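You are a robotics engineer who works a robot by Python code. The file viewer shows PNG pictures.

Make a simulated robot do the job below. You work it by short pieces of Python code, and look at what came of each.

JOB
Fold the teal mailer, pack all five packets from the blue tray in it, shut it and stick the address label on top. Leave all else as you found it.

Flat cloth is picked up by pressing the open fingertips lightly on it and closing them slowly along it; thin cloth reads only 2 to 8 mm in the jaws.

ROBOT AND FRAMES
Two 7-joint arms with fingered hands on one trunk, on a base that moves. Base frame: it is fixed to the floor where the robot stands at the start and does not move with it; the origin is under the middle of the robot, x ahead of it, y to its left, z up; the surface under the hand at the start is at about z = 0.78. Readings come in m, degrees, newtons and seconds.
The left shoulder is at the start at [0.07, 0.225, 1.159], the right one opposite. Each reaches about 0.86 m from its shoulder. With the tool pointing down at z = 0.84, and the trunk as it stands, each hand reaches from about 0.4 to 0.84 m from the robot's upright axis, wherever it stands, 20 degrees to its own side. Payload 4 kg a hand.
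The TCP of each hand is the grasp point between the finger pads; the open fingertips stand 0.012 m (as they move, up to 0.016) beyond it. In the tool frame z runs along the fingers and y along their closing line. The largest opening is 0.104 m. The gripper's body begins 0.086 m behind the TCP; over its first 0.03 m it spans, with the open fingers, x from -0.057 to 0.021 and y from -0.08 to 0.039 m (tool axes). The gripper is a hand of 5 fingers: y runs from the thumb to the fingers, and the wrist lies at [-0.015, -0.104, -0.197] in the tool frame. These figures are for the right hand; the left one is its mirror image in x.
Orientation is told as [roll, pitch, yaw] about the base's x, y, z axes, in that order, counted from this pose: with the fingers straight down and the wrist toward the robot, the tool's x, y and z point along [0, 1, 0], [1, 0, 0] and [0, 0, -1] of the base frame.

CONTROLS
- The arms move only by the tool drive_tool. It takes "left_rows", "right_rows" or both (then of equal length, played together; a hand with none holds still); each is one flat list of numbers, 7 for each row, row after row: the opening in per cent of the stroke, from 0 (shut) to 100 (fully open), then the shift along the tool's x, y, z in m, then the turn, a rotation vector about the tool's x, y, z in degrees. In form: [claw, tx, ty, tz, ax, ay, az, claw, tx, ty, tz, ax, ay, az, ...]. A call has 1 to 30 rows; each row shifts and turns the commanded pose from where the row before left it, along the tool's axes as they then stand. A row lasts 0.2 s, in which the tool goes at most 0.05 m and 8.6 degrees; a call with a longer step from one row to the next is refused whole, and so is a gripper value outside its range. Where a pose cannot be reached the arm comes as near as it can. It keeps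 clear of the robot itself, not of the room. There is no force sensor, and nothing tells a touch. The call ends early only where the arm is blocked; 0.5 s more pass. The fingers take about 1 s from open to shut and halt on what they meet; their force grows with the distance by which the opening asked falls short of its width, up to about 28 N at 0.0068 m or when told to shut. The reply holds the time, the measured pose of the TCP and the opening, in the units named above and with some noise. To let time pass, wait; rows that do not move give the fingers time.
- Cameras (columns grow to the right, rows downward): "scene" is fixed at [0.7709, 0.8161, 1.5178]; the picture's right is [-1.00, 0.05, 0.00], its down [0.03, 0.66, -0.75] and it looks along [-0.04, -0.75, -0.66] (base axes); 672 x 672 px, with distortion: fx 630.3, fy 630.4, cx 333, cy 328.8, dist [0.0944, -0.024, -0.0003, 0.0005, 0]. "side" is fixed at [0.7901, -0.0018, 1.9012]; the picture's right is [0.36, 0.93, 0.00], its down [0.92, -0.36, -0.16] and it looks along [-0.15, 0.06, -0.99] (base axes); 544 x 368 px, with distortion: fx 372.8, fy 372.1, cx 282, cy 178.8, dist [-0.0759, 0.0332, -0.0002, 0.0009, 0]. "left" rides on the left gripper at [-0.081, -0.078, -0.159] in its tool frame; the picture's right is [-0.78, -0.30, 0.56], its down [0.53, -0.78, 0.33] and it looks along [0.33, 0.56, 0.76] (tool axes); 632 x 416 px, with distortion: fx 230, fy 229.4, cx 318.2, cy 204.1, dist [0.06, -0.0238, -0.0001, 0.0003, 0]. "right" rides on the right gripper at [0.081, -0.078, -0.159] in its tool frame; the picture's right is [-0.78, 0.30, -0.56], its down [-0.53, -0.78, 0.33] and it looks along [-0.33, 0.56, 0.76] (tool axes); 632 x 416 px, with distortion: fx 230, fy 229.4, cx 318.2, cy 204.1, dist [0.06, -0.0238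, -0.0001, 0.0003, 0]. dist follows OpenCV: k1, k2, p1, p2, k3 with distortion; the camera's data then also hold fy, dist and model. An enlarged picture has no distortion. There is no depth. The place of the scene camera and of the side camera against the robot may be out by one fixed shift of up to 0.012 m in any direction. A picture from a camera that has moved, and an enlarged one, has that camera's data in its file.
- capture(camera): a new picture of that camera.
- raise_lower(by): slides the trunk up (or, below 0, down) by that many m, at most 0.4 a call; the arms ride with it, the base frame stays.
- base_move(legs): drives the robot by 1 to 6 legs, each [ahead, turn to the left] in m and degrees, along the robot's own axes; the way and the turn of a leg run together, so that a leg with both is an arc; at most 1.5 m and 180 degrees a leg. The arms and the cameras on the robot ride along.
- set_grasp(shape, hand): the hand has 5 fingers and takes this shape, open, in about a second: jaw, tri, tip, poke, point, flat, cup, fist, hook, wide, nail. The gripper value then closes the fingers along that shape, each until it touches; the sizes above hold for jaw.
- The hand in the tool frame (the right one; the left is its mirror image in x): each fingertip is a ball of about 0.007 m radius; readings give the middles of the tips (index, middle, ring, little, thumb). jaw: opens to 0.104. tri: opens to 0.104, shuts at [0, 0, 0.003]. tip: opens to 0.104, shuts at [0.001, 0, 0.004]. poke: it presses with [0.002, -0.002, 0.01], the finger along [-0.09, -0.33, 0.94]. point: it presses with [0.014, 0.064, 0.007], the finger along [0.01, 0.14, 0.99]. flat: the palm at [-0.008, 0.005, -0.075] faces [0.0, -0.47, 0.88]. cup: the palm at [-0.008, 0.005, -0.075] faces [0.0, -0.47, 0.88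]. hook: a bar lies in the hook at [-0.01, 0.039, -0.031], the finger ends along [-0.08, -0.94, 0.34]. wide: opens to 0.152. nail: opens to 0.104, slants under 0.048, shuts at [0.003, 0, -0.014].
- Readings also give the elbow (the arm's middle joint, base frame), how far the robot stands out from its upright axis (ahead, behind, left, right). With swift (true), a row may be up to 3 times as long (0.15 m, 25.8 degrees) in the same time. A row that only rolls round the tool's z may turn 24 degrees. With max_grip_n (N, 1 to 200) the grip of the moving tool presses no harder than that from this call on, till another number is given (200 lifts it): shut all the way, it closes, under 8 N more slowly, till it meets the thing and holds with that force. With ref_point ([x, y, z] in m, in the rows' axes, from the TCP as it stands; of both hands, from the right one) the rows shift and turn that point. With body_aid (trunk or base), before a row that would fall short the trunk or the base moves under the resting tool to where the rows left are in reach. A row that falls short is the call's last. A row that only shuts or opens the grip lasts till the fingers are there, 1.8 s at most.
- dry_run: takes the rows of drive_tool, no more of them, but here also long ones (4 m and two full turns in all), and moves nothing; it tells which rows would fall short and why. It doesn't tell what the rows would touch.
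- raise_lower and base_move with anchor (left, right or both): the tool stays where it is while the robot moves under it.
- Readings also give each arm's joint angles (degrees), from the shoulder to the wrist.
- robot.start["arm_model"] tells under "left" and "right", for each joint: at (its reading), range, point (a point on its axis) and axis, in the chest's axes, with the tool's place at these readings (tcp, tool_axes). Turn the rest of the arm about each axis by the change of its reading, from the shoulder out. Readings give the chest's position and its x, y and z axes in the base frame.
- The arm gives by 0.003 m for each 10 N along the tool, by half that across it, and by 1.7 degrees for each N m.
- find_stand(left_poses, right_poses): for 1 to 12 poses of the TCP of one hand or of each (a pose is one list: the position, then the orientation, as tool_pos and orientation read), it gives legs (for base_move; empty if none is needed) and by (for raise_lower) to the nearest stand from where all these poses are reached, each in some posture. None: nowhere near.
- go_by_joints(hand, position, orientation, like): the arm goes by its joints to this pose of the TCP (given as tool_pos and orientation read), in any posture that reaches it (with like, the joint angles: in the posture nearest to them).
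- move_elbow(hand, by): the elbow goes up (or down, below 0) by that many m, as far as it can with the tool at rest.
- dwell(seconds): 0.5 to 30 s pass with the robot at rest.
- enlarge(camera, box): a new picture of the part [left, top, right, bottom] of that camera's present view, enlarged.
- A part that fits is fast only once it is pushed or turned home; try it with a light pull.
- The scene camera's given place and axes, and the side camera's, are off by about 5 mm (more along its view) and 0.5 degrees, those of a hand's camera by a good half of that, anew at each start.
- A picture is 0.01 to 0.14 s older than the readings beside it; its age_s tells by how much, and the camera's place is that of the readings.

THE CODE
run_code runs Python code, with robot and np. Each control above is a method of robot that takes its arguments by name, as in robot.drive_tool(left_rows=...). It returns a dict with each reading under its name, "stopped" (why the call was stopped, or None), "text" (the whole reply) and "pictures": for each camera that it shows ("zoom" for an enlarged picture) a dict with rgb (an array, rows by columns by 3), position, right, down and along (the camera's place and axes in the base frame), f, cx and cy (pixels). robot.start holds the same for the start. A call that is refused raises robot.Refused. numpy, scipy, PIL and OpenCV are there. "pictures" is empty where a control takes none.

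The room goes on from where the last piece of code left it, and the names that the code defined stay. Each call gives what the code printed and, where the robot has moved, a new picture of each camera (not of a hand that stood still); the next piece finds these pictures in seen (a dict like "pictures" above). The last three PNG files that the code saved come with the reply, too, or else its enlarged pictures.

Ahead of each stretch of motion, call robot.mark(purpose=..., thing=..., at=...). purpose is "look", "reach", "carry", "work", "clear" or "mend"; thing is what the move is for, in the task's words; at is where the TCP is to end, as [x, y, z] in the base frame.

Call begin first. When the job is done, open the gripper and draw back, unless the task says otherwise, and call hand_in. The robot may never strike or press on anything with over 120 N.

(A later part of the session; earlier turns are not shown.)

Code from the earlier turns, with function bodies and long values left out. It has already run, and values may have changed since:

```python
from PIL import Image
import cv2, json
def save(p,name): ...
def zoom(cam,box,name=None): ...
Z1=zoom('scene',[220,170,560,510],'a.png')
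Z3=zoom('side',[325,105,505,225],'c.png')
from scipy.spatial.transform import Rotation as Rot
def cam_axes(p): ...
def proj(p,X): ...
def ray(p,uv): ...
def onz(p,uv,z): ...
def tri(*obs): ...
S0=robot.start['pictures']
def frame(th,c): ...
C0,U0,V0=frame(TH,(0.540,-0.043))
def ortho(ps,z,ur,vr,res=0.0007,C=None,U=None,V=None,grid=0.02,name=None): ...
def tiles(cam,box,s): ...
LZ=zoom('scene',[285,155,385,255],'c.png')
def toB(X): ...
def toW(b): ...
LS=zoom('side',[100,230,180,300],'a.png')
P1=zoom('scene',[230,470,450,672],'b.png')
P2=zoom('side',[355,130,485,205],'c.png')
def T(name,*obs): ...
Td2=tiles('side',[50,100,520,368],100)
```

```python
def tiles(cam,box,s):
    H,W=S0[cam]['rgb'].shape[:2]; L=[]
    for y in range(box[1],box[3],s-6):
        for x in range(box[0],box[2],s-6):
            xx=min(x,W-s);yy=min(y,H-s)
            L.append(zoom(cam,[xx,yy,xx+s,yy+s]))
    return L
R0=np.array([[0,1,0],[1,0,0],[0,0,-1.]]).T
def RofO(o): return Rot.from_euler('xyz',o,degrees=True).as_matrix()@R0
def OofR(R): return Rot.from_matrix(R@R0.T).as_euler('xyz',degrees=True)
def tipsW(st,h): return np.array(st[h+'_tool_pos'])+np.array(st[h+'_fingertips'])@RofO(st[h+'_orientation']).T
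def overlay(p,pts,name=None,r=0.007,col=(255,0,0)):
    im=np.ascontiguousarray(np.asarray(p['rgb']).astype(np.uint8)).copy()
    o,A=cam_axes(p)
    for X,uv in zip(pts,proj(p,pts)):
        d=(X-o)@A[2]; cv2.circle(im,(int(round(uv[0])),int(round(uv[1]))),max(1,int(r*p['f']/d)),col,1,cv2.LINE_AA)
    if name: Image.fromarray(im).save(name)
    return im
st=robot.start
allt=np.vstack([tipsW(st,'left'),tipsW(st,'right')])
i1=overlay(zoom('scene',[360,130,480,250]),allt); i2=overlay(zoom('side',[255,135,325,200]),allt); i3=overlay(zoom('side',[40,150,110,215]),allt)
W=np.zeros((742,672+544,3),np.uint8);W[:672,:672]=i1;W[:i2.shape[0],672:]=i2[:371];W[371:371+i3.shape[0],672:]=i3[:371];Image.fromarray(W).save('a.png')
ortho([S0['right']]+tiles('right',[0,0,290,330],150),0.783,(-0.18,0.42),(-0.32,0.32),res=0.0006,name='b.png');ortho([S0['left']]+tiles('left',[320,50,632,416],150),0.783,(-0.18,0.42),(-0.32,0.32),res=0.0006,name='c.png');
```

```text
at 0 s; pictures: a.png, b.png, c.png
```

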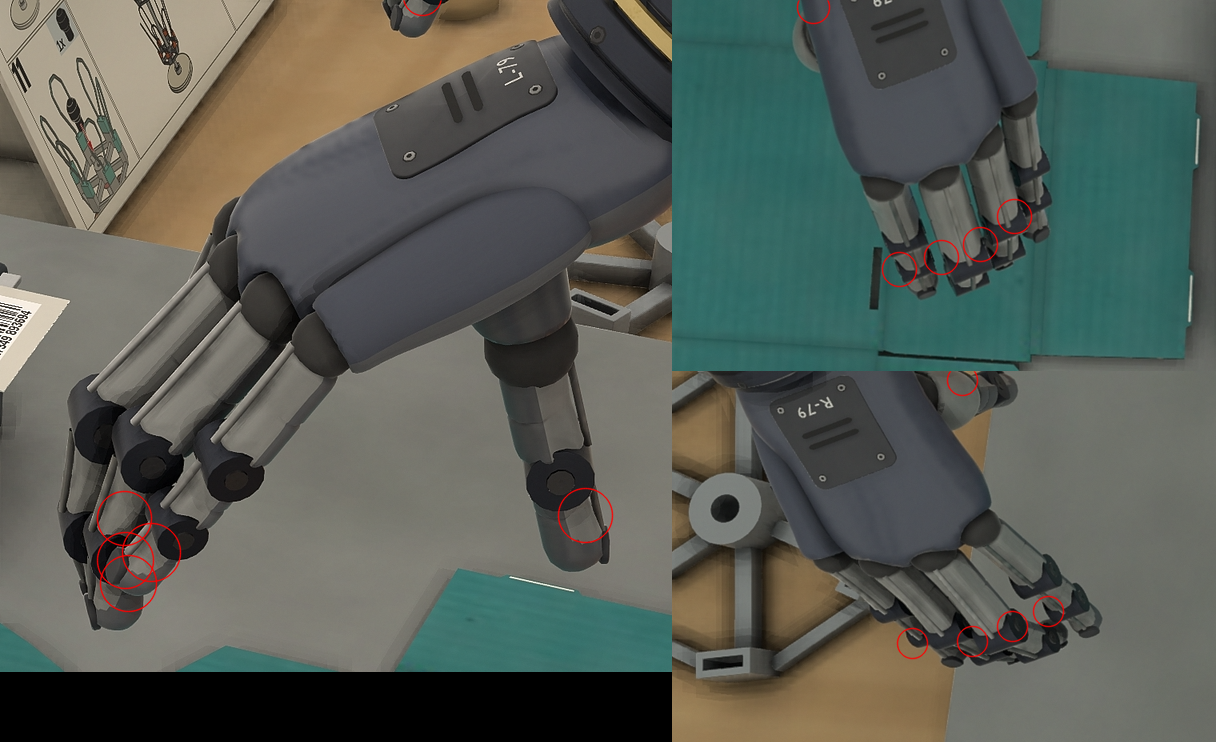

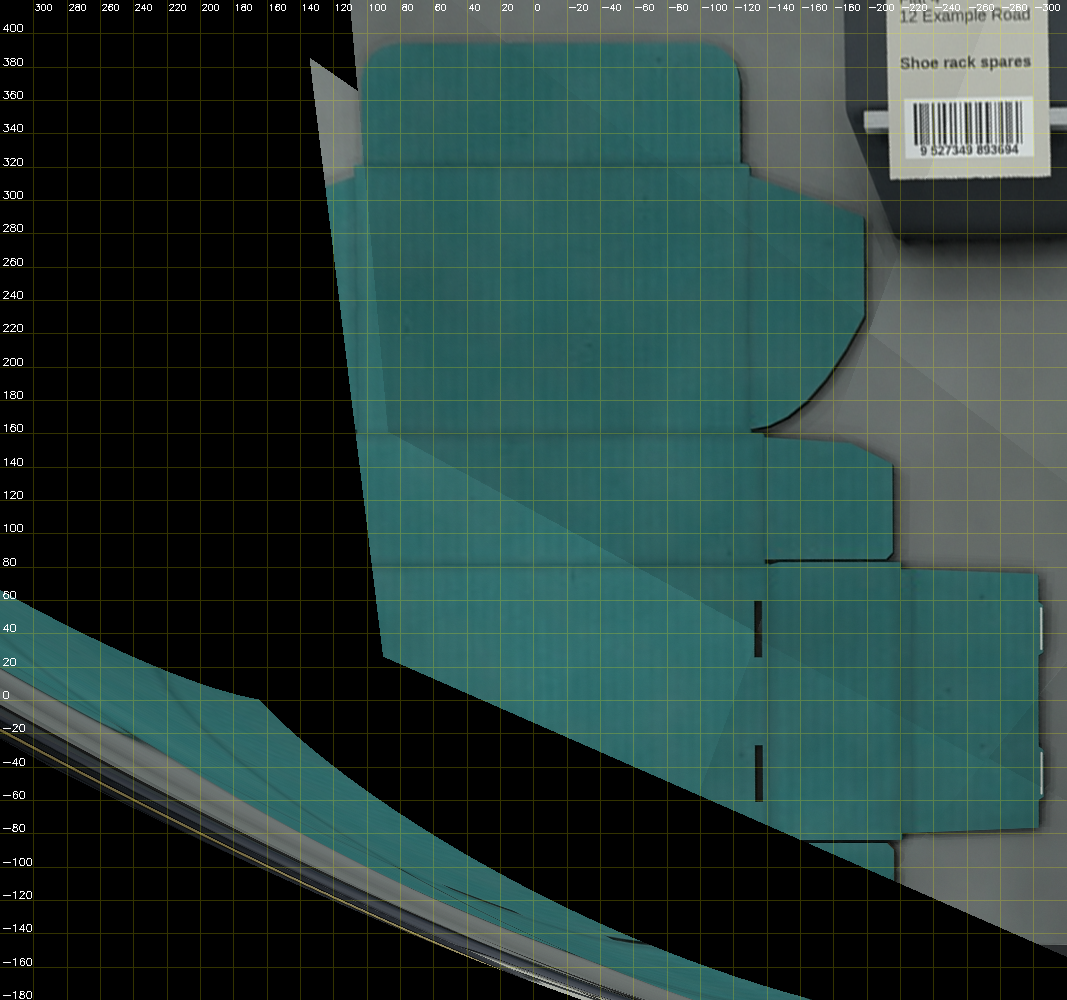

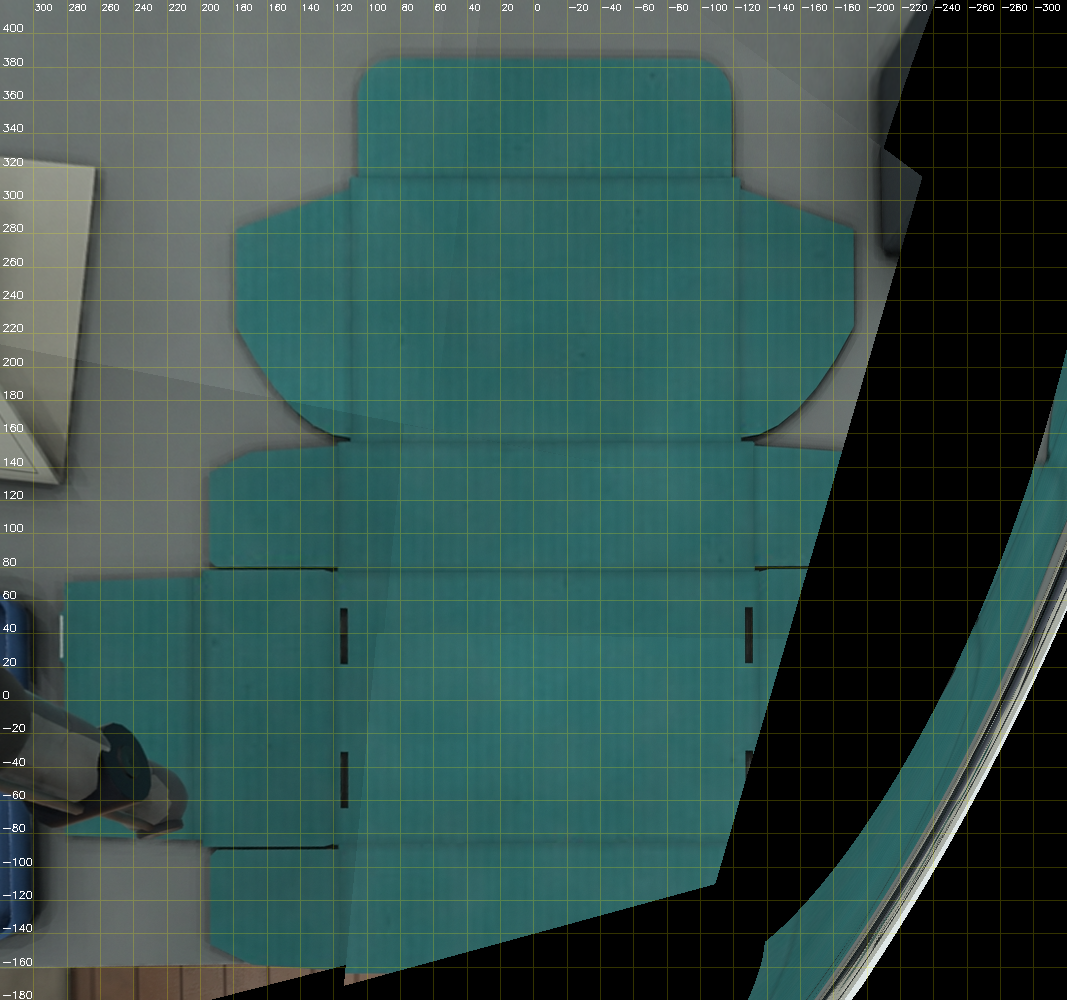

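```python
from scipy.optimize import least_squares
def o2px(cam,xy):
    X=toW([0.42-xy[1]*0.0006,0.32-xy[0]*0.0006,0.783]); return X
feat=[dict(scene=(735.5,633),side=(736,631),right=(758,629),left=(749,635)),
dict(scene=(733.5,776),side=(736,774),right=(759,773)),
dict(scene=(335,631),side=(334.5,631),left=(344,636)),
dict(scene=(333,774),left=(344.5,780)),
dict(scene=(731,437),side=(730,436),right=(751,431),left=(742,438)),
dict(scene=(342,435),side=(341,436),left=(350,439)),
dict(scene=(848,226),side=(843,226),right=(865,218),left=(855,229)),
dict(side=(229,226),left=(236,229)),
dict(scene=(1011,580),side=(1012,577),right=(1038,574)),
dict(scene=(1007,830),side=(1012,827),right=(1038,827)),
dict(scene=(59,576),side=(58,577),left=(65,583)),
dict(scene=(735,174),side=(729,175),right=(750,166),left=(740,178))]
# observation = (camera name, nominal camera dict, pixel)
OB_plane=[[(c,S0[c],proj(S0[c],o2px(c,xy))[0]) for c,xy in f.items()] for f in feat]
zr=zoom('right',[260,95,400,225]); zt=zoom('right',[260,260,380,350]); zl=zoom('left',[150,240,380,400])
OB_free=[[('scene',LZ,(171,234)),('side',LS,(307,273)),('right',zr,(304,72))],[('scene',LZ,(260,130)),('side',LS,(168,266)),('right',zr,(375,174))],
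[('scene',LZ,(508,305)),('side',LS,(331,59)),('right',zr,(179,128))],[('scene',LZ,(586,196)),('side',LS,(193,52)),('right',zr,(266,248))],
[('scene',P1,(497,141)),('side',P2,(58,162)),('left',zl,(342,179))],[('scene',P1,(601,150)),('side',P2,(46,104)),('left',zl,(347,241))],
[('scene',P1,(600,341)),('side',P2,(162,81)),('left',zl,(266,259))],[('scene',P1,(486,331)),('side',P2,(176,137)),('left',zl,(266,199))]]
q1=zoom('scene',[360,130,480,250]);q2=zoom('side',[255,135,325,200]);q3=zoom('side',[40,150,110,215]);q4=zoom('scene',[420,50,520,150])
tl=tipsW(st,'left');tr=tipsW(st,'right')
OB_known=[('scene',q1,(571,542),tl[4]),('scene',q1,(115,603),tl[1]),('side',q2,(249,279),tl[0]),('side',q3,(413,246),tr[0]),('scene',q4,(102,545),tr[0]),
('right',zt,(157,310),tr[4]),('right',zr,(312,302),tr[0]),('left',zl,(525,217),tl[4])]
CAMS=['scene','side','right','left']
def adj(p,d):
    # d: shift (3) and rotation (3) in the camera's own nominal frame
    q=dict(p); A=np.array([p['right'],p['down'],p['along']]); 
    q['position']=np.array(p['position'])+A.T@d[:3]
    B=Rot.from_rotvec(A.T@d[3:]).as_matrix()@A.T
    q['right'],q['down'],q['along']=B.T; return q
def solveBA(verbose=True):
    n=len(OB_plane);m=len(OB_free)
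    x0=np.concatenate([np.zeros(24+3),[0.783],np.concatenate([onz(f[0][1],f[0][2],0.783)[:2] for f in OB_plane]),np.concatenate([tri(*[(o[1],o[2]) for o in f])[0] for f in OB_free])])
    def res(x):
        D={c:x[6*i:6*i+6] for i,c in enumerate(CAMS)}; sh=x[24:27]; z=x[27]; r=[]
        def e(c,p,uv,X,s):
            q=adj(p,D[c]); d=(X-q['position'])@q['along']; return (proj(q,X)[0]-uv)*d/q['f']/s
        for i,f in enumerate(OB_plane):
            X=np.array([x[28+2*i],x[29+2*i],z])
            for c,p,uv in f: r+=list(e(c,p,uv,X,0.0005))
        for i,f in enumerate(OB_free):
            X=x[28+2*n+3*i:31+2*n+3*i]
            for c,p,uv in f: r+=list(e(c,p,uv,X,0.0005))
        for c,p,uv,X in OB_known: r+=list(e(c,p,uv,X,0.0012))
        for c in CAMS:
            A=np.array([S0[c]['right'],S0[c]['down'],S0[c]['along']])
            if c in('scene','side'): r+=list((D[c][:3]-A@sh)/np.array([0.004,0.004,0.007]))+list(D[c][3:]/np.radians(0.4))
            else: r+=list(D[c][:3]/np.array([0.002,0.002,0.003]))+list(D[c][3:]/np.radians(0.25))
        r+=list(sh/0.006)+[(z-0.783)/0.004]
        return np.array(r)
    s=least_squares(res,x0,x_scale=0.001,loss='soft_l1'); x=s.x
    D={c:x[6*i:6*i+6] for i,c in enumerate(CAMS)}
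    if verbose:
        for c in CAMS: print(c,D[c][:3]*1000,np.degrees(D[c][3:]))
        print('shift',x[24:27],'z',x[27],'rms',np.sqrt(np.mean(s.fun**2)))
        cov=np.linalg.inv(s.jac.T@s.jac); print('sd z',np.sqrt(cov[27,27]))
        print(np.round(s.fun[-(28+2*len(OB_known)):-28],1))
    return D,x
DC,xBA=solveBA()
for i in range(len(feat)): print(toB([xBA[28+2*i],xBA[29+2*i],xBA[27]])*1000)
n=len(feat)
for i in range(len(OB_free)): print(toB(xBA[28+2*n+3*i:31+2*n+3*i])*1000)
Image.fromarray(S0['side']['rgb']).save('a.png')
```

```text
scene [ 2.7334 -5.5337 -1.6288] [ 0.0175  0.0911 -0.5032]
side [ -4.6409  -7.3994 -10.786 ] [-0.2375 -0.2825 -0.0349]
right [-1.1776  0.7938  0.0317] [-0.0492 -0.2558  0.0537]
left [ 1.9282 -0.6036 -2.9815] [ 0.1834  0.1991 -0.109 ]
shift [-0.0041 -0.0017  0.0055] z 0.7835390522153527 rms 0.6780542543214705
sd z 0.0014477554667598166
[ 0.2  0.9 -0.5 -3.3  0.  -0.5 -0.8 -0.1  0.9  0.4  1.3 -2.5 -1.   1.6 -0.1 -0. ]
[  39.778  -134.7768  783.5391]
[ -46.5522 -134.9734  783.5391]
[ 39.5884 108.7081 783.5391]
[-46.8634 108.5366 783.5391]
[ 158.1051 -130.8088  783.5391]
[157.9008 105.1236 783.5391]
[ 285.2465 -199.4733  783.5391]
[284.7519 173.326  783.5391]
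[  72.6335 -302.1798  783.5391]
[ -78.632  -302.1528  783.5391]
[ 71.8648 276.1306 783.5391]
[ 316.0587 -130.2619  783.5391]
[ 353.1021 -236.8299  856.7733]
[ 354.6164 -312.8783  856.3332]
[ 238.9619 -238.388   856.0833]
[ 240.405  -314.7929  855.8565]
[-44.3618 383.3257 801.8999]
[-87.6787 371.1521 802.7285]
[-111.5517  457.9766  803.181 ]
[-68.4445 470.2498 801.7987]
at 0 s; pictures: a.png
```

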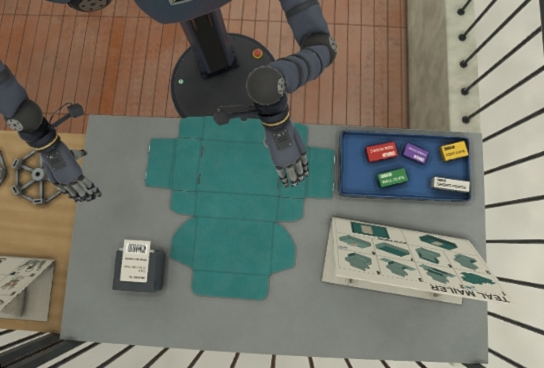

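```python
C0=C0-0.0035*U0-0.0131*V0
ZT=0.7805
def zoom(cam,box,name=None):
    p=robot.enlarge(camera=cam,box=[int(b) for b in box])['pictures']['zoom']
    if name: save(p,name)
    return adj(p,DC[cam])
def cap(cam): return adj(robot.capture(camera=cam)['pictures'][cam],DC[cam])
Ts=tiles('scene',[220,220,550,460],120); Td=tiles('side',[130,100,350,300],70)
ortho(Ts,0.7835,(-0.18,0.20),(-0.32,0.32),res=0.0005,name='a.png');
Td2=tiles('side',[50,100,520,368],100)
ortho(Td2,0.7835,(-0.2,0.55),(-0.55,0.75),res=0.001,grid=0.05,name='b.png');
AM=robot.start['arm_model']
def fk(h,q,full=False):
    m=AM[h]; R=np.eye(3); t=np.zeros(3); P=[];Ax=[]
    for i in range(7):
        p=np.array(m['point'][i]);a=np.array(m['axis'][i]);a=a/np.linalg.norm(a)
        P.append(R@p+t);Ax.append(R@a)
        Ri=Rot.from_rotvec(a*np.radians(q[i]-m['at'][i])).as_matrix()
        t=t+R@(p-Ri@p); R=R@Ri
    tcp=R@np.array(m['tcp'])+t; Rt=R@np.array(m['tool_axes']).T
    return (tcp,Rt,np.array(P),np.array(Ax)) if full else (tcp,Rt)
for h in ('left','right'):
    a=fk(h,AM[h]['at'],True);print(a[0],a[1]); print((a[2]-a[0])@a[1]); print(a[3]@a[1])
    print(fk(h,[0]*7,True)[2:])
print(C0)
```

```text
[ 0.608   0.053  -0.1122] [[-0.0008  1.     -0.0006]
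 [ 1.      0.0008 -0.0001]
 [-0.0001 -0.0006 -1.    ]]
[[ 0.1026 -0.5382 -0.112 ]
 [ 0.1726 -0.5381 -0.1119]
 [ 0.1838 -0.4496 -0.069 ]
 [ 0.198  -0.2348  0.0172]
 [ 0.1405 -0.1807 -0.0461]
 [ 0.015  -0.1044 -0.1973]
 [ 0.015  -0.0713 -0.1534]]
[[-1.     -0.0008  0.    ]
 [-0.0003  0.4363 -0.8998]
 [-0.1127 -0.8941 -0.4335]
 [-0.7994 -0.1775  0.574 ]
 [ 0.5954 -0.3617  0.7174]
 [-0.7709 -0.5087  0.3833]
 [ 0.     -0.6018 -0.7987]]
(array([[ 0.0698,  0.1552,  0.0001],
       [ 0.0697,  0.2252,  0.0001],
       [ 0.0698,  0.2252, -0.0989],
       [ 0.0898,  0.2251, -0.3299],
       [ 0.0699,  0.2251, -0.4292],
       [ 0.0699,  0.225 , -0.64  ],
       [ 0.0698,  0.2251, -0.6951]]), array([[ 0.    , -1.    ,  0.0001],
       [ 1.    ,  0.    ,  0.0002],
       [-0.0001,  0.0002,  1.    ],
       [-0.0001, -1.    ,  0.0002],
       [-0.0001,  0.0001,  1.    ],
       [-0.0002, -1.    ,  0.0001],
       [-0.    ,  0.0001,  1.    ]]))
[ 0.448  -0.4145 -0.1777] [[ 0.0003  1.      0.0002]
 [ 1.     -0.0003 -0.0003]
 [-0.0003  0.0002 -1.    ]]
[[ 0.2595 -0.3782 -0.178 ]
 [ 0.1895 -0.3782 -0.1779]
 [ 0.1336 -0.3608 -0.2577]
 [-0.004  -0.3035 -0.4355]
 [-0.0166 -0.2317 -0.3652]
 [-0.015  -0.1045 -0.1972]
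 [-0.015  -0.0713 -0.1533]]
[[-1.      0.0003  0.0002]
 [-0.0004 -0.9771 -0.213 ]
 [-0.5648  0.1759 -0.8062]
 [ 0.7454  0.528  -0.407 ]
 [ 0.0074  0.6039  0.7971]
 [-0.3295  0.754  -0.5682]
 [ 0.      0.6018  0.7986]]
(array([[ 0.0698, -0.1548,  0.0001],
       [ 0.0698, -0.2248,  0.0001],
       [ 0.0698, -0.2248, -0.0989],
       [ 0.0899, -0.2248, -0.33  ],
       [ 0.07  , -0.2247, -0.4292],
       [ 0.0701, -0.2247, -0.64  ],
       [ 0.0701, -0.2248, -0.6951]]), array([[ 0.    , -1.    ,  0.0001],
       [-1.    , -0.    , -0.0002],
       [ 0.0002, -0.0001, -1.    ],
       [ 0.    , -1.    , -0.    ],
       [ 0.0002,  0.0001, -1.    ],
       [ 0.0002, -1.    , -0.    ],
       [ 0.0003,  0.    , -1.    ]]))
[ 0.5313 -0.0534  0.    ]
at 0 s; pictures: a.png, b.png
```

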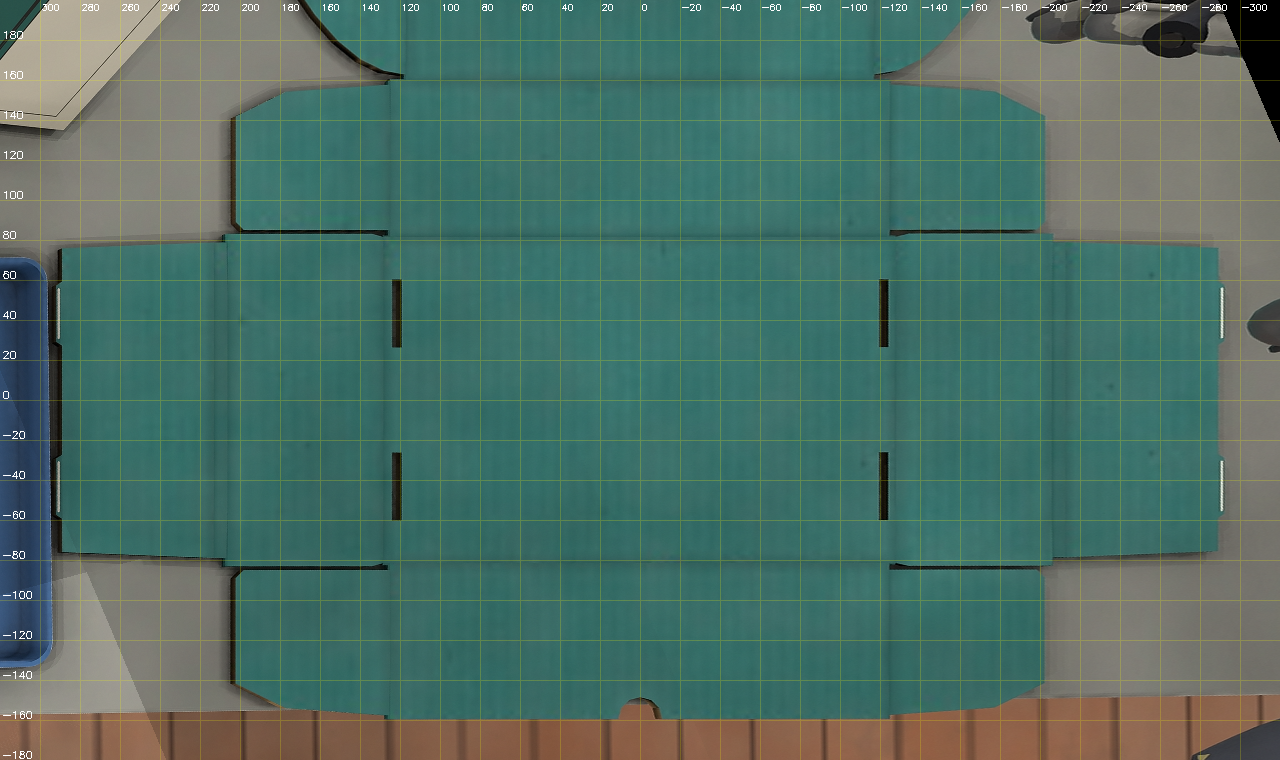

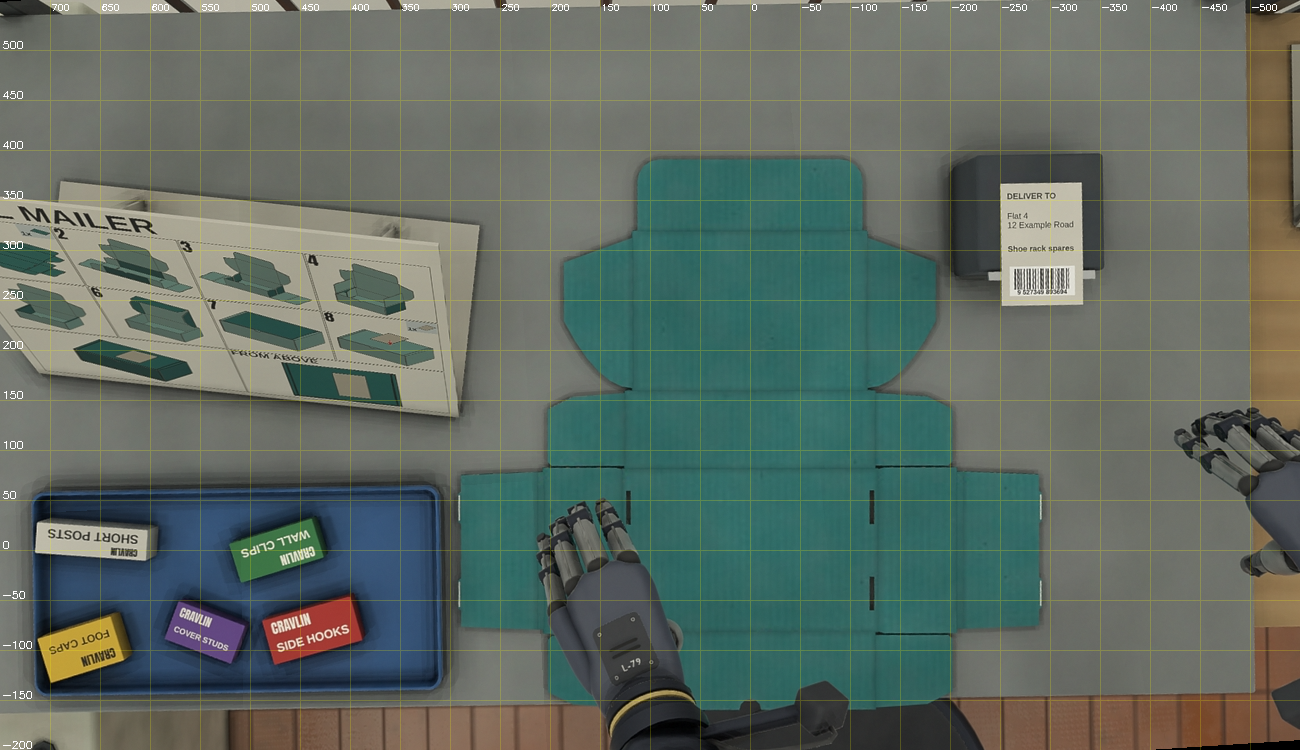

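```python
RB=np.array([U0,V0,[0,0,1.]]).T   # box frame -> base frame
def ori(yaw=0,tilt=0,lean=0):
    # box-frame tool rotation: tilt>0 points the fingers ahead, lean>0 points them to the hand's left
    return Rot.from_euler('z',yaw,degrees=True).as_matrix()@Rot.from_euler('x',lean,degrees=True).as_matrix()@Rot.from_euler('y',-tilt,degrees=True).as_matrix()@R0
def W(p): return toW(np.array([p[0],p[1],p[2]+ZT*1000])/1000.)
def B(X): b=toB(X)*1000; b[...,2]-=ZT*1000; return b
def ikq(h,p,R,q0,sw=None,it=60):
    q=np.array(q0,float); lo,hi=np.array(AM[h]['range']).T
    for k in range(it):
        t,Rt,P,Ax=fk(h,q,True)
        e=np.concatenate([p-t,Rot.from_matrix(R@Rt.T).as_rotvec()*0.3])
        J=np.vstack([np.cross(Ax,t-P).T,Ax.T*0.3])
        Ji=J.T@np.linalg.inv(J@J.T+1e-5*np.eye(6))
        dq=Ji@e
        if sw is not None:
            g=-(np.radians(q-sw))*np.array([1,1,1,0,0.3,0.3,0.1])*0.3; dq+=(np.eye(7)-Ji@J)@g*(k<it-8)
        dq*=min(1,0.3/max(1e-9,np.abs(dq).max())); q=np.clip(q+np.degrees(dq),lo,hi)
        if sw is None and np.linalg.norm(e)<1e-5: break
    return q,np.linalg.norm(e)
def ikB(h,pB,RBx,stand,q0,sw=None):
    # stand: (u,v,heading,chest z) in mm, deg
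    Rc=Rot.from_euler('z',stand[2],degrees=True).as_matrix(); c=np.array([stand[0],stand[1],stand[3]-ZT*1000])
    q,e=ikq(h,Rc.T@(np.array(pB)-c)/1000,Rc.T@RBx,q0,sw)
    el=Rc@fk(h,q,True)[2][3]*1000+c
    return q,e,el
stand=(-470,0,0,1159)
QL=np.array([20,70,-60,90,0,-40,40.]);QR=QL.copy()
for h,s in(('left',1),('right',-1)):
  print(h)
  for nm,p,o in [('hold',(-30,70,12),(-60,0)),('hold90',(10,60,12),(-90,0)),('hold0',(-80,60,12),(-10,0)),('front',(-150,60,20),(-30,45)),('front60',(-150,60,20),(-60,45)),('dust',(260,170,20),(-60,30)),('dust2',(200,150,20),(-70,30)),('behind',(60,100,80),(-90,40)),('side',(0,280,20),(-90,30)),('roll',(0,124,30),(-90,0)),('tray',(-85,650,20),(15,0)),('label',(250,263,76),(0,60)),('put',(0,0,30),(0,0))]:
    best=None
    for q0 in ([20,70,-60,90,0,-40,40],[20,70,-60,90,90,40,-60],[20,70,-60,90,-90,40,90]):
        q,e,el=ikB(h,(p[0],s*p[1],p[2]),ori(s*o[0],o[1]),stand,q0,np.array([20,70,-60,90,0,0,0.]))
        if q0[4]==0 or q0[4]==90: print(' ',nm,np.round(q),round(e,4),np.round(el))
```

```text
left
  hold [ 39.  42. -61. 115.  53. -59.   2.] 0.0 [-230.  433.  186.]
  hold [  63.   53.  -85.  141.  164.   61. -146.] 0.4107 [-208.  477.  285.]
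  hold90 [ 46.  33. -58.  95.  79. -69. -44.] 0.0 [-188.  390.  186.]
  hold90 [ 46.  33. -58.  95.  79. -69. -44.] 0.0 [-188.  390.  186.]
  hold0 [ 28.  31. -64. 130.   7. -92.  61.] 0.0 [-258.  381.  124.]
  hold0 [   2.   12.  -38.  131.  164.   92. -151.] 0.061 [-371.  284.   54.]
  front [ -1.  52. -73. 130. -76. -47.  97.] 0.0 [-397.  473.  160.]
  front [ -2.  52. -73. 130. 104.  46. -84.] 0.0 [-400.  473.  159.]
  front60 [  21.   64.  -82.  125. -110.  -20.  145.] 0.0 [-338.  512.  227.]
  front60 [ -2.  59. -54. 125.  31.   9.  -2.] 0.0 [-396.  500.  195.]
  dust [ 59.  16. -34.  20. 109. -61. -94.] 0.0 [-117.  306.  229.]
  dust [ 64.  20. -70.  20. -35.  56.  82.] 0.0 [-112.  319.  246.]
  dust2 [ 50.  24. -39.  44. 111. -64. -87.] 0.0 [-156.  349.  193.]
  dust2 [ 59.  30. -69.  44. -39.  55.  86.] 0.0 [-144.  374.  232.]
  behind [ 38.  36. -41.  76. 125. -69. -84.] 0.0 [-218.  410.  173.]
  behind [ 51.  43. -65.  76. -35.  60.  86.] 0.0 [-199.  439.  226.]
  side [ 30.  55. -40.  73. 131. -79. -99.] 0.0 [-286.  488.  213.]
  side [ 42.  60. -62.  73. -36.  73.  75.] 0.0 [-273.  502.  251.]
  roll [ 44.  43. -55. 100.  86. -70. -48.] 0.0 [-214.  437.  205.]
  roll [ 44.  43. -55. 100.  86. -70. -48.] 0.0 [-214.  437.  205.]
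  tray [-12. 106. -43.  88.   6.   5. 108.] 0.0 [-370.  546.  453.]
  tray [ 28. 100. -70.  87. 107. -12.  -4.] 0.0 [-413.  553.  417.]
  label [ 36.  39. -58.  78. -69. -38. 123.] 0.0 [-235.  422.  170.]
  label [ 32.  37. -49.  78. 108.  33. -59.] 0.0 [-246.  411.  153.]
  put [ 38.  15. -63. 112.   8. -98.  65.] 0.0 [-195.  295.  129.]
  put [  16.   -2.  -40.  112.  164.   96. -144.] 0.0123 [-293.  203.   67.]
right
  hold [ 39.  42. -61. 115.  53. -59.   2.] 0.0 [-230. -433.  186.]
  hold [  64.   53.  -85.  141.  164.   61. -146.] 0.4102 [-207. -477.  286.]
  hold90 [ 46.  33. -58.  95.  79. -69. -44.] 0.0 [-188. -390.  186.]
  hold90 [ 46.  33. -58.  95.  79. -69. -44.] 0.0 [-188. -390.  186.]
  hold0 [ 28.  31. -64. 130.   7. -92.  61.] 0.0 [-258. -381.  124.]
  hold0 [   2.   12.  -38.  131.  164.   92. -151.] 0.0613 [-371. -283.   54.]
  front [ -1.  52. -73. 130. -76. -47.  97.] 0.0 [-397. -473.  160.]
  front [ -2.  52. -73. 130. 104.  46. -84.] 0.0 [-400. -472.  159.]
  front60 [  21.   64.  -82.  125. -111.  -20.  145.] 0.0 [-338. -512.  227.]
  front60 [ -2.  59. -54. 125.  31.   9.  -2.] 0.0 [-396. -500.  195.]
  dust [ 59.  16. -34.  20. 109. -61. -94.] 0.0 [-117. -306.  229.]
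  dust [ 64.  20. -70.  20. -34.  56.  82.] 0.0 [-112. -319.  246.]
  dust2 [ 50.  24. -39.  44. 111. -64. -87.] 0.0 [-156. -348.  193.]
  dust2 [ 59.  30. -69.  43. -39.  55.  86.] 0.0 [-144. -374.  232.]
  behind [ 38.  36. -41.  76. 125. -69. -84.] 0.0 [-218. -410.  173.]
  behind [ 51.  43. -65.  76. -35.  60.  86.] 0.0 [-199. -439.  226.]
  side [ 30.  55. -40.  73. 131. -79. -99.] 0.0 [-286. -487.  213.]
  side [ 42.  60. -62.  73. -36.  73.  75.] 0.0 [-273. -502.  251.]
  roll [ 44.  43. -55. 100.  86. -70. -48.] 0.0 [-214. -437.  206.]
  roll [ 44.  43. -55. 100.  86. -70. -48.] 0.0 [-214. -437.  206.]
  tray [-12. 106. -43.  87.   6.   5. 108.] 0.0 [-370. -546.  453.]
  tray [ 28. 100. -70.  87. 107. -12.  -4.] 0.0 [-413. -553.  416.]
  label [ 36.  39. -58.  78. -69. -38. 124.] 0.0 [-235. -421.  170.]
  label [ 32.  37. -49.  78. 108.  33. -59.] 0.0 [-245. -410.  153.]
  put [ 38.  15. -63. 112.   8. -98.  65.] 0.0 [-195. -295.  129.]
  put [  16.   -2.  -40.  112.  164.   96. -144.] 0.0123 [-293. -202.   67.]
at 0 s; pictures: none, as the robot has not moved
```

```python
print(B(onz(S0['side'],(461,11),0.05)),B(np.zeros(3)))
r0=B(np.zeros(3))[:2]; tgt=np.array([-462,0.]); d=tgt-r0; hd=np.degrees(np.arctan2(d[1],d[0])); print(hd,np.linalg.norm(d))
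robot.mark(purpose='reach',thing='teal mailer',at=[float(x) for x in W((146,53,265))])
st=robot.base_move(legs=[[0,hd-25.0],[float(np.linalg.norm(d))/1000,0],[0,-hd]])
print(st['text'])
def show(st,hs=('left','right')):
    for h in hs:
        Rb=RB.T@RofO(st[h+'_orientation'])
        print(h,'tcp',np.round(B(st[h+'_tool_pos']),1),'z',np.round(Rb[:,2],3),'y',np.round(Rb[:,1],3),'w',st[h+'_width'],'q',st[h+'_joint angles'],'el',np.round(B(st[h+'_elbow'])))
        print('   tips',np.round(B(tipsW(st,h)),1).tolist())
    if st['stopped']: print('STOPPED',st['stopped'])
show(st); print(B(st['chest position']),np.array(st['chest axes'])@RB)
```

```text
[-1108.333   1072.3591  -730.5   ] [-504.0788 -176.1426 -780.5   ]
76.56439234568609 181.0990045767708
time: 7.2
left_tool_pos: [0.6858, -0.0663, 1.0466]
left_orientation: [0.0, 0.1, -24.9]
left_width: 0.1036
left_shape: jaw
left_fingertips: [[-0.0061, 0.0572, 0.0029], [0.0118, 0.0587, 0.004], [0.028, 0.0599, 0.0002], [0.0434, 0.0569, -0.0182], [0.0003, -0.0586, 0.0017]]
left_joint angles: [64.1, 6.5, -36.3, 93.1, 22.1, -110.9, 39.5]
left_elbow: [0.554, 0.213, 1.0307]
right_tool_pos: [0.3441, -0.4248, 0.9807]
right_orientation: [-0.1, 0.0, -25.0]
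right_width: 0.1035
right_shape: jaw
right_fingertips: [[0.0061, 0.0582, 0.0026], [-0.0114, 0.0586, 0.004], [-0.0284, 0.0597, 0.0004], [-0.0438, 0.057, -0.0193], [-0.0002, -0.0586, 0.0025]]
right_joint angles: [-12.3, 145.6, -25.4, 122.7, 67.4, -0.4, 70.7]
right_elbow: [0.0677, -0.2976, 1.4152]
trunk travel left (down, up): [-0.654, 0.286]
robot x, y, heading: [0.1108, 0.1373, -25.2]
stands out: [0.685, 0.27, 0.319, 0.492]
chest position: [0.1131, 0.1419, 1.1589]
chest axes: [[0.9066, -0.422, -0.0003], [0.422, 0.9066, -0.0002], [0.0003, 0.0, 1.0]]
left tcp [145.5  53.6 266.1] z [-0.002 -0.    -1.   ] y [ 1.     0.002 -0.002] w 0.1036 q [64.1, 6.5, -36.3, 93.1, 22.1, -110.9, 39.5] el [-92. 251. 250.]
   tips [[202.7, 47.6, 263.1], [204.2, 65.5, 262.0], [205.3, 81.7, 265.8], [202.3, 97.1, 284.2], [86.9, 53.8, 264.5]]
right tcp [ -12.7 -415.7  200.2] z [ 0.    -0.002 -1.   ] y [1. 0. 0.] w 0.1035 q [-12.3, 145.6, -25.4, 122.7, 67.4, -0.4, 70.7] el [-317. -417.  635.]
   tips [[45.5, -409.6, 197.6], [45.9, -427.1, 196.2], [47.0, -444.1, 199.8], [44.3, -459.5, 219.6], [-71.3, -415.9, 197.7]]
[-461.5449    0.2606  378.4   ] [[ 1.      0.0007 -0.0003]
 [-0.0007  1.     -0.0002]
 [ 0.0003  0.0001  1.    ]]
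at 7 s; pictures: scene, right, left, side
```

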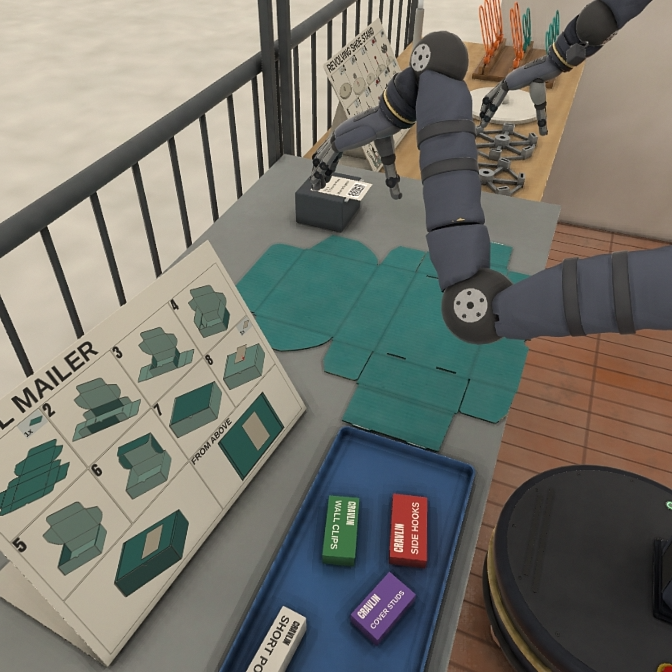

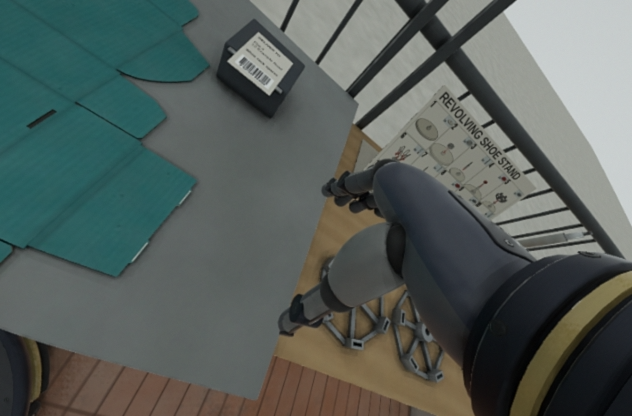

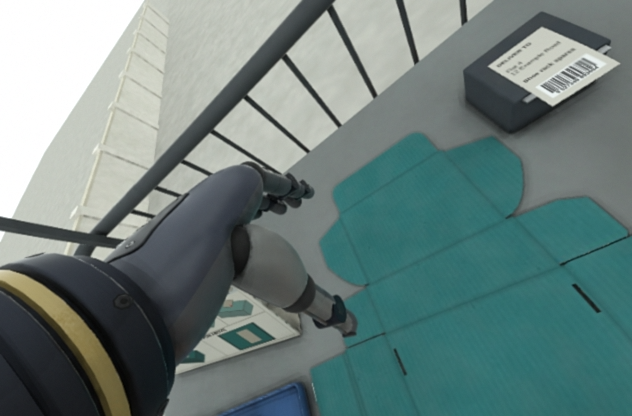

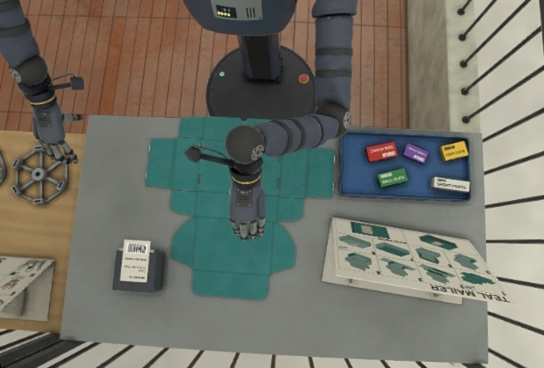

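```python
from scipy.spatial.transform import Slerp
CMD={}
def sync(st,h,claw=None):
    c=CMD[h][2] if claw is None else claw
    CMD[h]=(B(st[h+'_tool_pos']),RB.T@RofO(st[h+'_orientation']),c)
sync(st,'left',100);sync(st,'right',100)
def seg(a,b,v=45,w=8.0,n=None):
    pa,Ra,ca=a;pb,Rb,cb=b; pb=np.array(pb,float)
    rv=Rot.from_matrix(Ra.T@Rb).as_rotvec()
    if n is None: n=max(1,int(np.ceil(max(np.linalg.norm(pb-pa)/v,np.degrees(np.linalg.norm(rv))/w)-1e-6)))
    return [(pa+(pb-pa)*k/n,Ra@Rot.from_rotvec(rv*k/n).as_matrix(),ca+(cb-ca)*k/n) for k in range(1,n+1)]
def path(h,keys,start=None):
    # keys: (pos,R,claw[,mm per row[,rows]]); None keeps the value
    cur=CMD[h] if start is None else start; out=[]
    for k in keys:
        b=(cur[0] if k[0] is None else np.array(k[0],float),cur[1] if k[1] is None else k[1],cur[2] if k[2] is None else k[2])
        out+=seg(cur,b,v=k[3] if len(k)>3 and k[3] else 45,n=k[4] if len(k)>4 else None); cur=b
    return out
def rows_of(start,P):
    r=[];p,R,_=start
    for q,Q,c in P:
        r+=[float(np.clip(c,0,100))]+[float(x) for x in R.T@(q-p)/1000]+[float(x) for x in np.degrees(Rot.from_matrix(R.T@Q).as_rotvec())]; p,R=q,Q
    return r
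def pad(L,Rr):
    n=max(len(L or []),len(Rr or []))
    return [None if not P else P+[P[-1]]*(n-len(P)) for P in (L,Rr)],n
def dry(L=None,R=None):
    (L,R),n=pad(L,R); kw={}
    k=int(np.ceil(n/30)); idx=sorted(set(list(range(k-1,n,k))+[n-1]))[-30:]
    if L: kw['left_rows']=rows_of(CMD['left'],[L[i] for i in idx])
    if R: kw['right_rows']=rows_of(CMD['right'],[R[i] for i in idx])
    t=robot.dry_run(**kw)['text']; print('dry',n,'rows:',t[:600]); return t
def run(L=None,R=None,quiet=False,**kw0):
    global st
    (L,R),n=pad(L,R)
    for i in range(0,n,30):
        kw=dict(kw0)
        for h,P in(('left',L),('right',R)):
            if P: kw[h+'_rows']=rows_of(CMD[h],P[i:i+30])
        st=robot.drive_tool(**kw)
        for h,P in(('left',L),('right',R)):
            if P: CMD[h]=P[i:i+30][-1]
        if st['stopped']:
            print('STOPPED',st['stopped']); print(st['text'][:500]); break
    if not quiet:
        hs=[h for h,P in(('left',L),('right',R)) if P]; show(st,hs)
        for h in hs: print('   err',np.round(B(st[h+'_tool_pos'])-CMD[h][0],1),np.round(np.degrees(Rot.from_matrix(RB.T@RofO(st[h+'_orientation'])@CMD[h][1].T).as_rotvec()),1))
    return not st['stopped']
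def mark(purpose,thing,p): robot.mark(purpose=purpose,thing=thing,at=[round(float(x),4) for x in W(p)])
def goj(h,p,R,like):
    global st
    st=robot.go_by_joints(hand=h,position=[float(x) for x in W(p)],orientation=[float(x) for x in OofR(RB@R)],like=[float(x) for x in like])
    CMD[h]=(np.array(p,float),R,CMD[h][2]); show(st,[h]); print('   err',np.round(B(st[h+'_tool_pos'])-CMD[h][0],1))
stand=(-461.5,0,0,1159)
SW=np.array([20,75,-60,90,0,0,0.])
for p,o in [((-150,-170,120),(40,25)),((-160,-80,20),(40,35)),((-40,-60,80),(40,35)),((190,-140,25),(50,25))]:
    q,e,el=ikB('right',p,ori(*o),stand,[20,70,-60,90,0,-40,40],SW); print(np.round(q),round(e,4),np.round(el))
p=(-150,-170,120);Rr=ori(40,25)
q,e,el=ikB('right',p,Rr,stand,[20,70,-60,90,0,-40,40],SW)
mark('reach','front wall of the teal mailer',(-160,-80,10))
st=robot.set_grasp(shape='nail',hand='right'); print(st['right_fingertips'],st['right_width'])
goj('right',p,Rr,q)
```

```text
[ 19.  97. -67. 144. -30. -26.  90.] 0.1152 [-392. -555.  403.]
[ -0.  62. -68. 137. -57. -34.  85.] 0.0 [-385. -507.  206.]
[ 19.  54. -58. 134.  -9. -34.  56.] 0.0 [-314. -480.  184.]
[ 42.  36. -49.  76.  92. -34. -46.] 0.0 [-198. -408.  184.]
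[[-0.0001, 0.0575, 0.0025], [-0.0087, -0.0035, -0.0418], [-0.0246, -0.0068, -0.0499], [-0.0371, -0.0093, -0.0559], [-0.0002, -0.0586, 0.0025]] 0.098
Traceback (most recent call last):
  File "code16", line 63, in <module>
    goj('right',p,Rr,q)
    ~~~^^^^^^^^^^^^^^^^
  File "code16", line 53, in goj
    st=robot.go_by_joints(hand=h,position=[float(x) for x in W(p)],orientation=[float(x) for x in OofR(RB@R)],like=[float(x) for x in like])
Refused: it found no way there; nothing moved
at 8 s; pictures: scene, right, side
```

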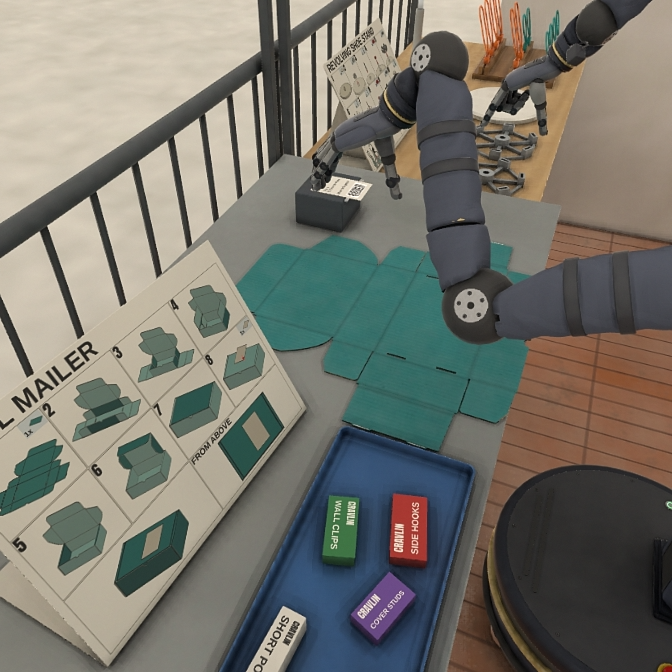

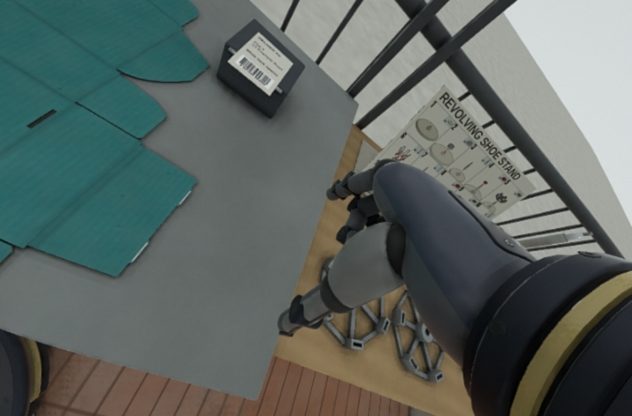

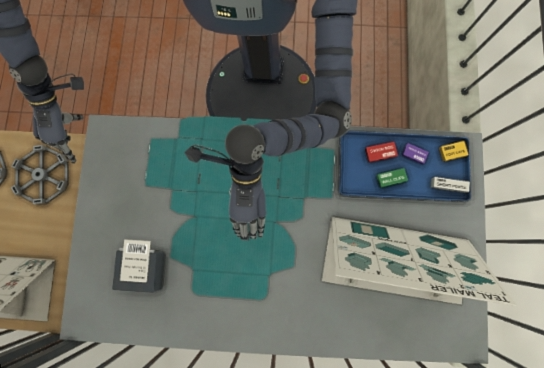

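```python
for p,o in [((-100,-170,70),(50,25)),((-90,-190,80),(50,25)),((-141,-45,-2),(45,35)),((-120,-45,52),(45,35)),((-141,-45,-2),(55,35)),((-120,-45,52),(55,35)),((-70,-45,80),(55,35)),((-165,-60,-5),(55,35)),((-165,-70,40),(55,35))]:
    q,e,el=ikB('right',p,ori(*o),stand,[20,70,-60,90,0,-40,40],SW); print(p,np.round(q),round(e,4),np.round(el))
```

```text
(-100, -170, 70) [ 18.  83. -59. 137.   6. -10.  51.] 0.0 [-365. -551.  328.]
(-90, -190, 80) [ 21.  87. -59. 135.  17.  -6.  43.] 0.0 [-370. -553.  349.]
(-141, -45, -2) [  0.  53. -63. 130. -46. -26.  73.] 0.0 [-382. -478.  166.]
(-120, -45, 52) [  7.  55. -62. 138. -27. -31.  60.] 0.0 [-358. -486.  179.]
(-141, -45, -2) [ -1.  54. -56. 128. -19. -11.  48.] 0.0 [-385. -483.  172.]
(-120, -45, 52) [ 11.  59. -60. 135.  -8. -18.  46.] 0.0 [-347. -497.  197.]
(-70, -45, 80) [ 23.  58. -61. 132.  11. -20.  36.] 0.0 [-308. -494.  206.]
(-165, -60, -5) [-11.  56. -50. 130. -26.  -8.  51.] 0.0 [-415. -490.  183.]
(-165, -70, 40) [ -2.  65. -56. 138. -34. -14.  66.] 0.0 [-387. -516.  222.]
at 8 s; pictures: none, as the robot has not moved
```

```python
p=(-100,-170,72);Rr=ori(48,25)
q,e,el=ikB('right',p,Rr,stand,[20,70,-60,90,0,-40,40],SW)
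goj('right',p,Rr,q)
RH=ori(-90,1.0)
L=path('left',[((-15,55,40),RH,100,45,12),((-15,55,19),RH,100,12)])
R=path('right',[((-160,-95,40),ori(45,35),50,14),((-165,-85,15),ori(45,35),42,10)])
t=dry(L,R)
```

```text
right tcp [ -99.7 -170.5   71. ] z [ 0.284  0.311 -0.907] y [0.608 0.673 0.421] w 0.0979 q [11.0, 82.7, -52.6, 138.1, 1.3, -13.1, 55.8] el [-367. -549.  324.]
   tips [[-63.9, -131.1, 92.9], [-109.5, -193.4, 112.8], [-101.5, -210.3, 117.3], [-95.5, -219.8, 122.6], [-135.7, -209.6, 43.2]]
   err [ 0.3 -0.5 -1. ]
dry 14 rows: every row is in reach
left fingertips at the last pose, as now bent (base frame): [[0.511, -0.047, 0.798], [0.526, -0.055, 0.797], [0.541, -0.063, 0.801], [0.556, -0.067, 0.82], [0.566, 0.056, 0.797]]
right fingertips at the last pose, as now bent (base frame): [[0.392, -0.044, 0.827], [0.321, -0.08, 0.832], [0.319, -0.097, 0.836], [0.318, -0.109, 0.84], [0.301, -0.077, 0.759]]
at 13 s; pictures: scene, right, side
```

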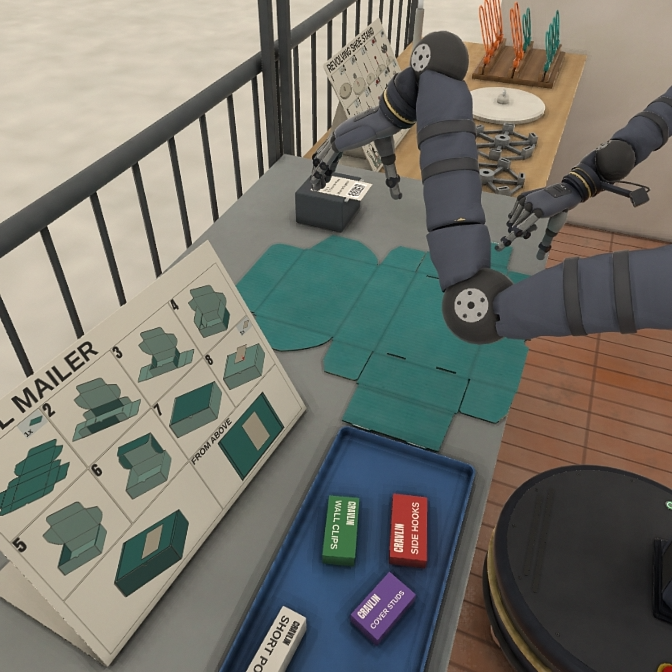

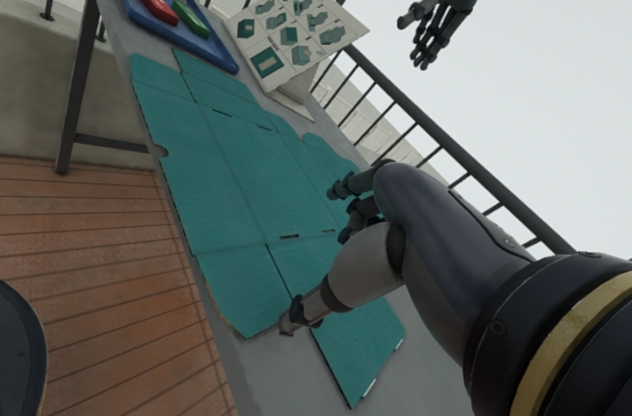

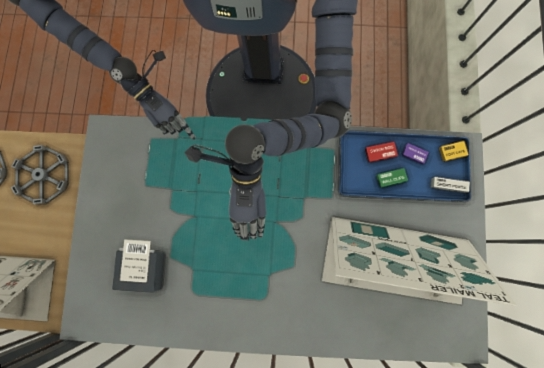

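```python
mark('reach','floor and front wall of the teal mailer',(-165,-85,15))
L=path('left',[((-15,55,40),RH,100,45,12),((-15,55,19),RH,100,12),((-15,55,12.5),RH,100,3.3)])
run(L,R)
print(st['right_fingertips'],st['left_fingertips'])
zoom('right',[255,200,395,300],'a.png'); 
c=proj(cap('scene'),tipsW(st,'right')[[0,4]].mean(0))[0]; zoom('scene',[c[0]-45,c[1]-45,c[0]+45,c[1]+45],'b.png')
c=proj(cap('side'),tipsW(st,'right')[[0,4]].mean(0))[0]; zoom('side',[c[0]-45,c[1]-30,c[0]+45,c[1]+30],'c.png');
```

```text
left tcp [-13.8  55.2  13.2] z [-0.    -0.016 -1.   ] y [ 0.    -1.     0.016] w 0.1036 q [34.9, 30.2, -46.4, 102.4, 71.3, -75.7, -42.3] el [-216.  378.  147.]
   tips [[-19.9, -2.0, 11.2], [-2.0, -3.5, 10.1], [14.2, -4.7, 13.9], [29.6, -1.4, 32.3], [-13.5, 113.8, 10.6]]
right tcp [-165.4  -85.5   13.9] z [ 0.409  0.404 -0.818] y [0.579 0.579 0.575] w 0.0431 q [-18.8, 58.6, -45.5, 135.6, -49.1, -18.3, 73.8] el [-437. -503.  197.]
   tips [[-154.6, -74.1, 42.0], [-181.4, -112.8, 50.8], [-174.1, -129.7, 55.2], [-170.5, -141.4, 60.1], [-188.7, -107.1, 9.9]]
   err [1.2 0.2 0.7] [ 0.1  0.  -0. ]
   err [-0.4 -0.5 -1.1] [-0.  -0.2 -0.1]
[[0.0004, 0.029, -0.014], [-0.0081, -0.0038, -0.0478], [-0.0252, -0.0069, -0.0552], [-0.0361, -0.0088, -0.0625], [0.0012, -0.0283, -0.015]] [[-0.0061, 0.0572, 0.0029], [0.0118, 0.0587, 0.004], [0.028, 0.0599, 0.0002], [0.0434, 0.0569, -0.0182], [0.0003, -0.0586, 0.0017]]
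at 16 s; pictures: scene, right, left, side, a.png, b.png, c.png
```

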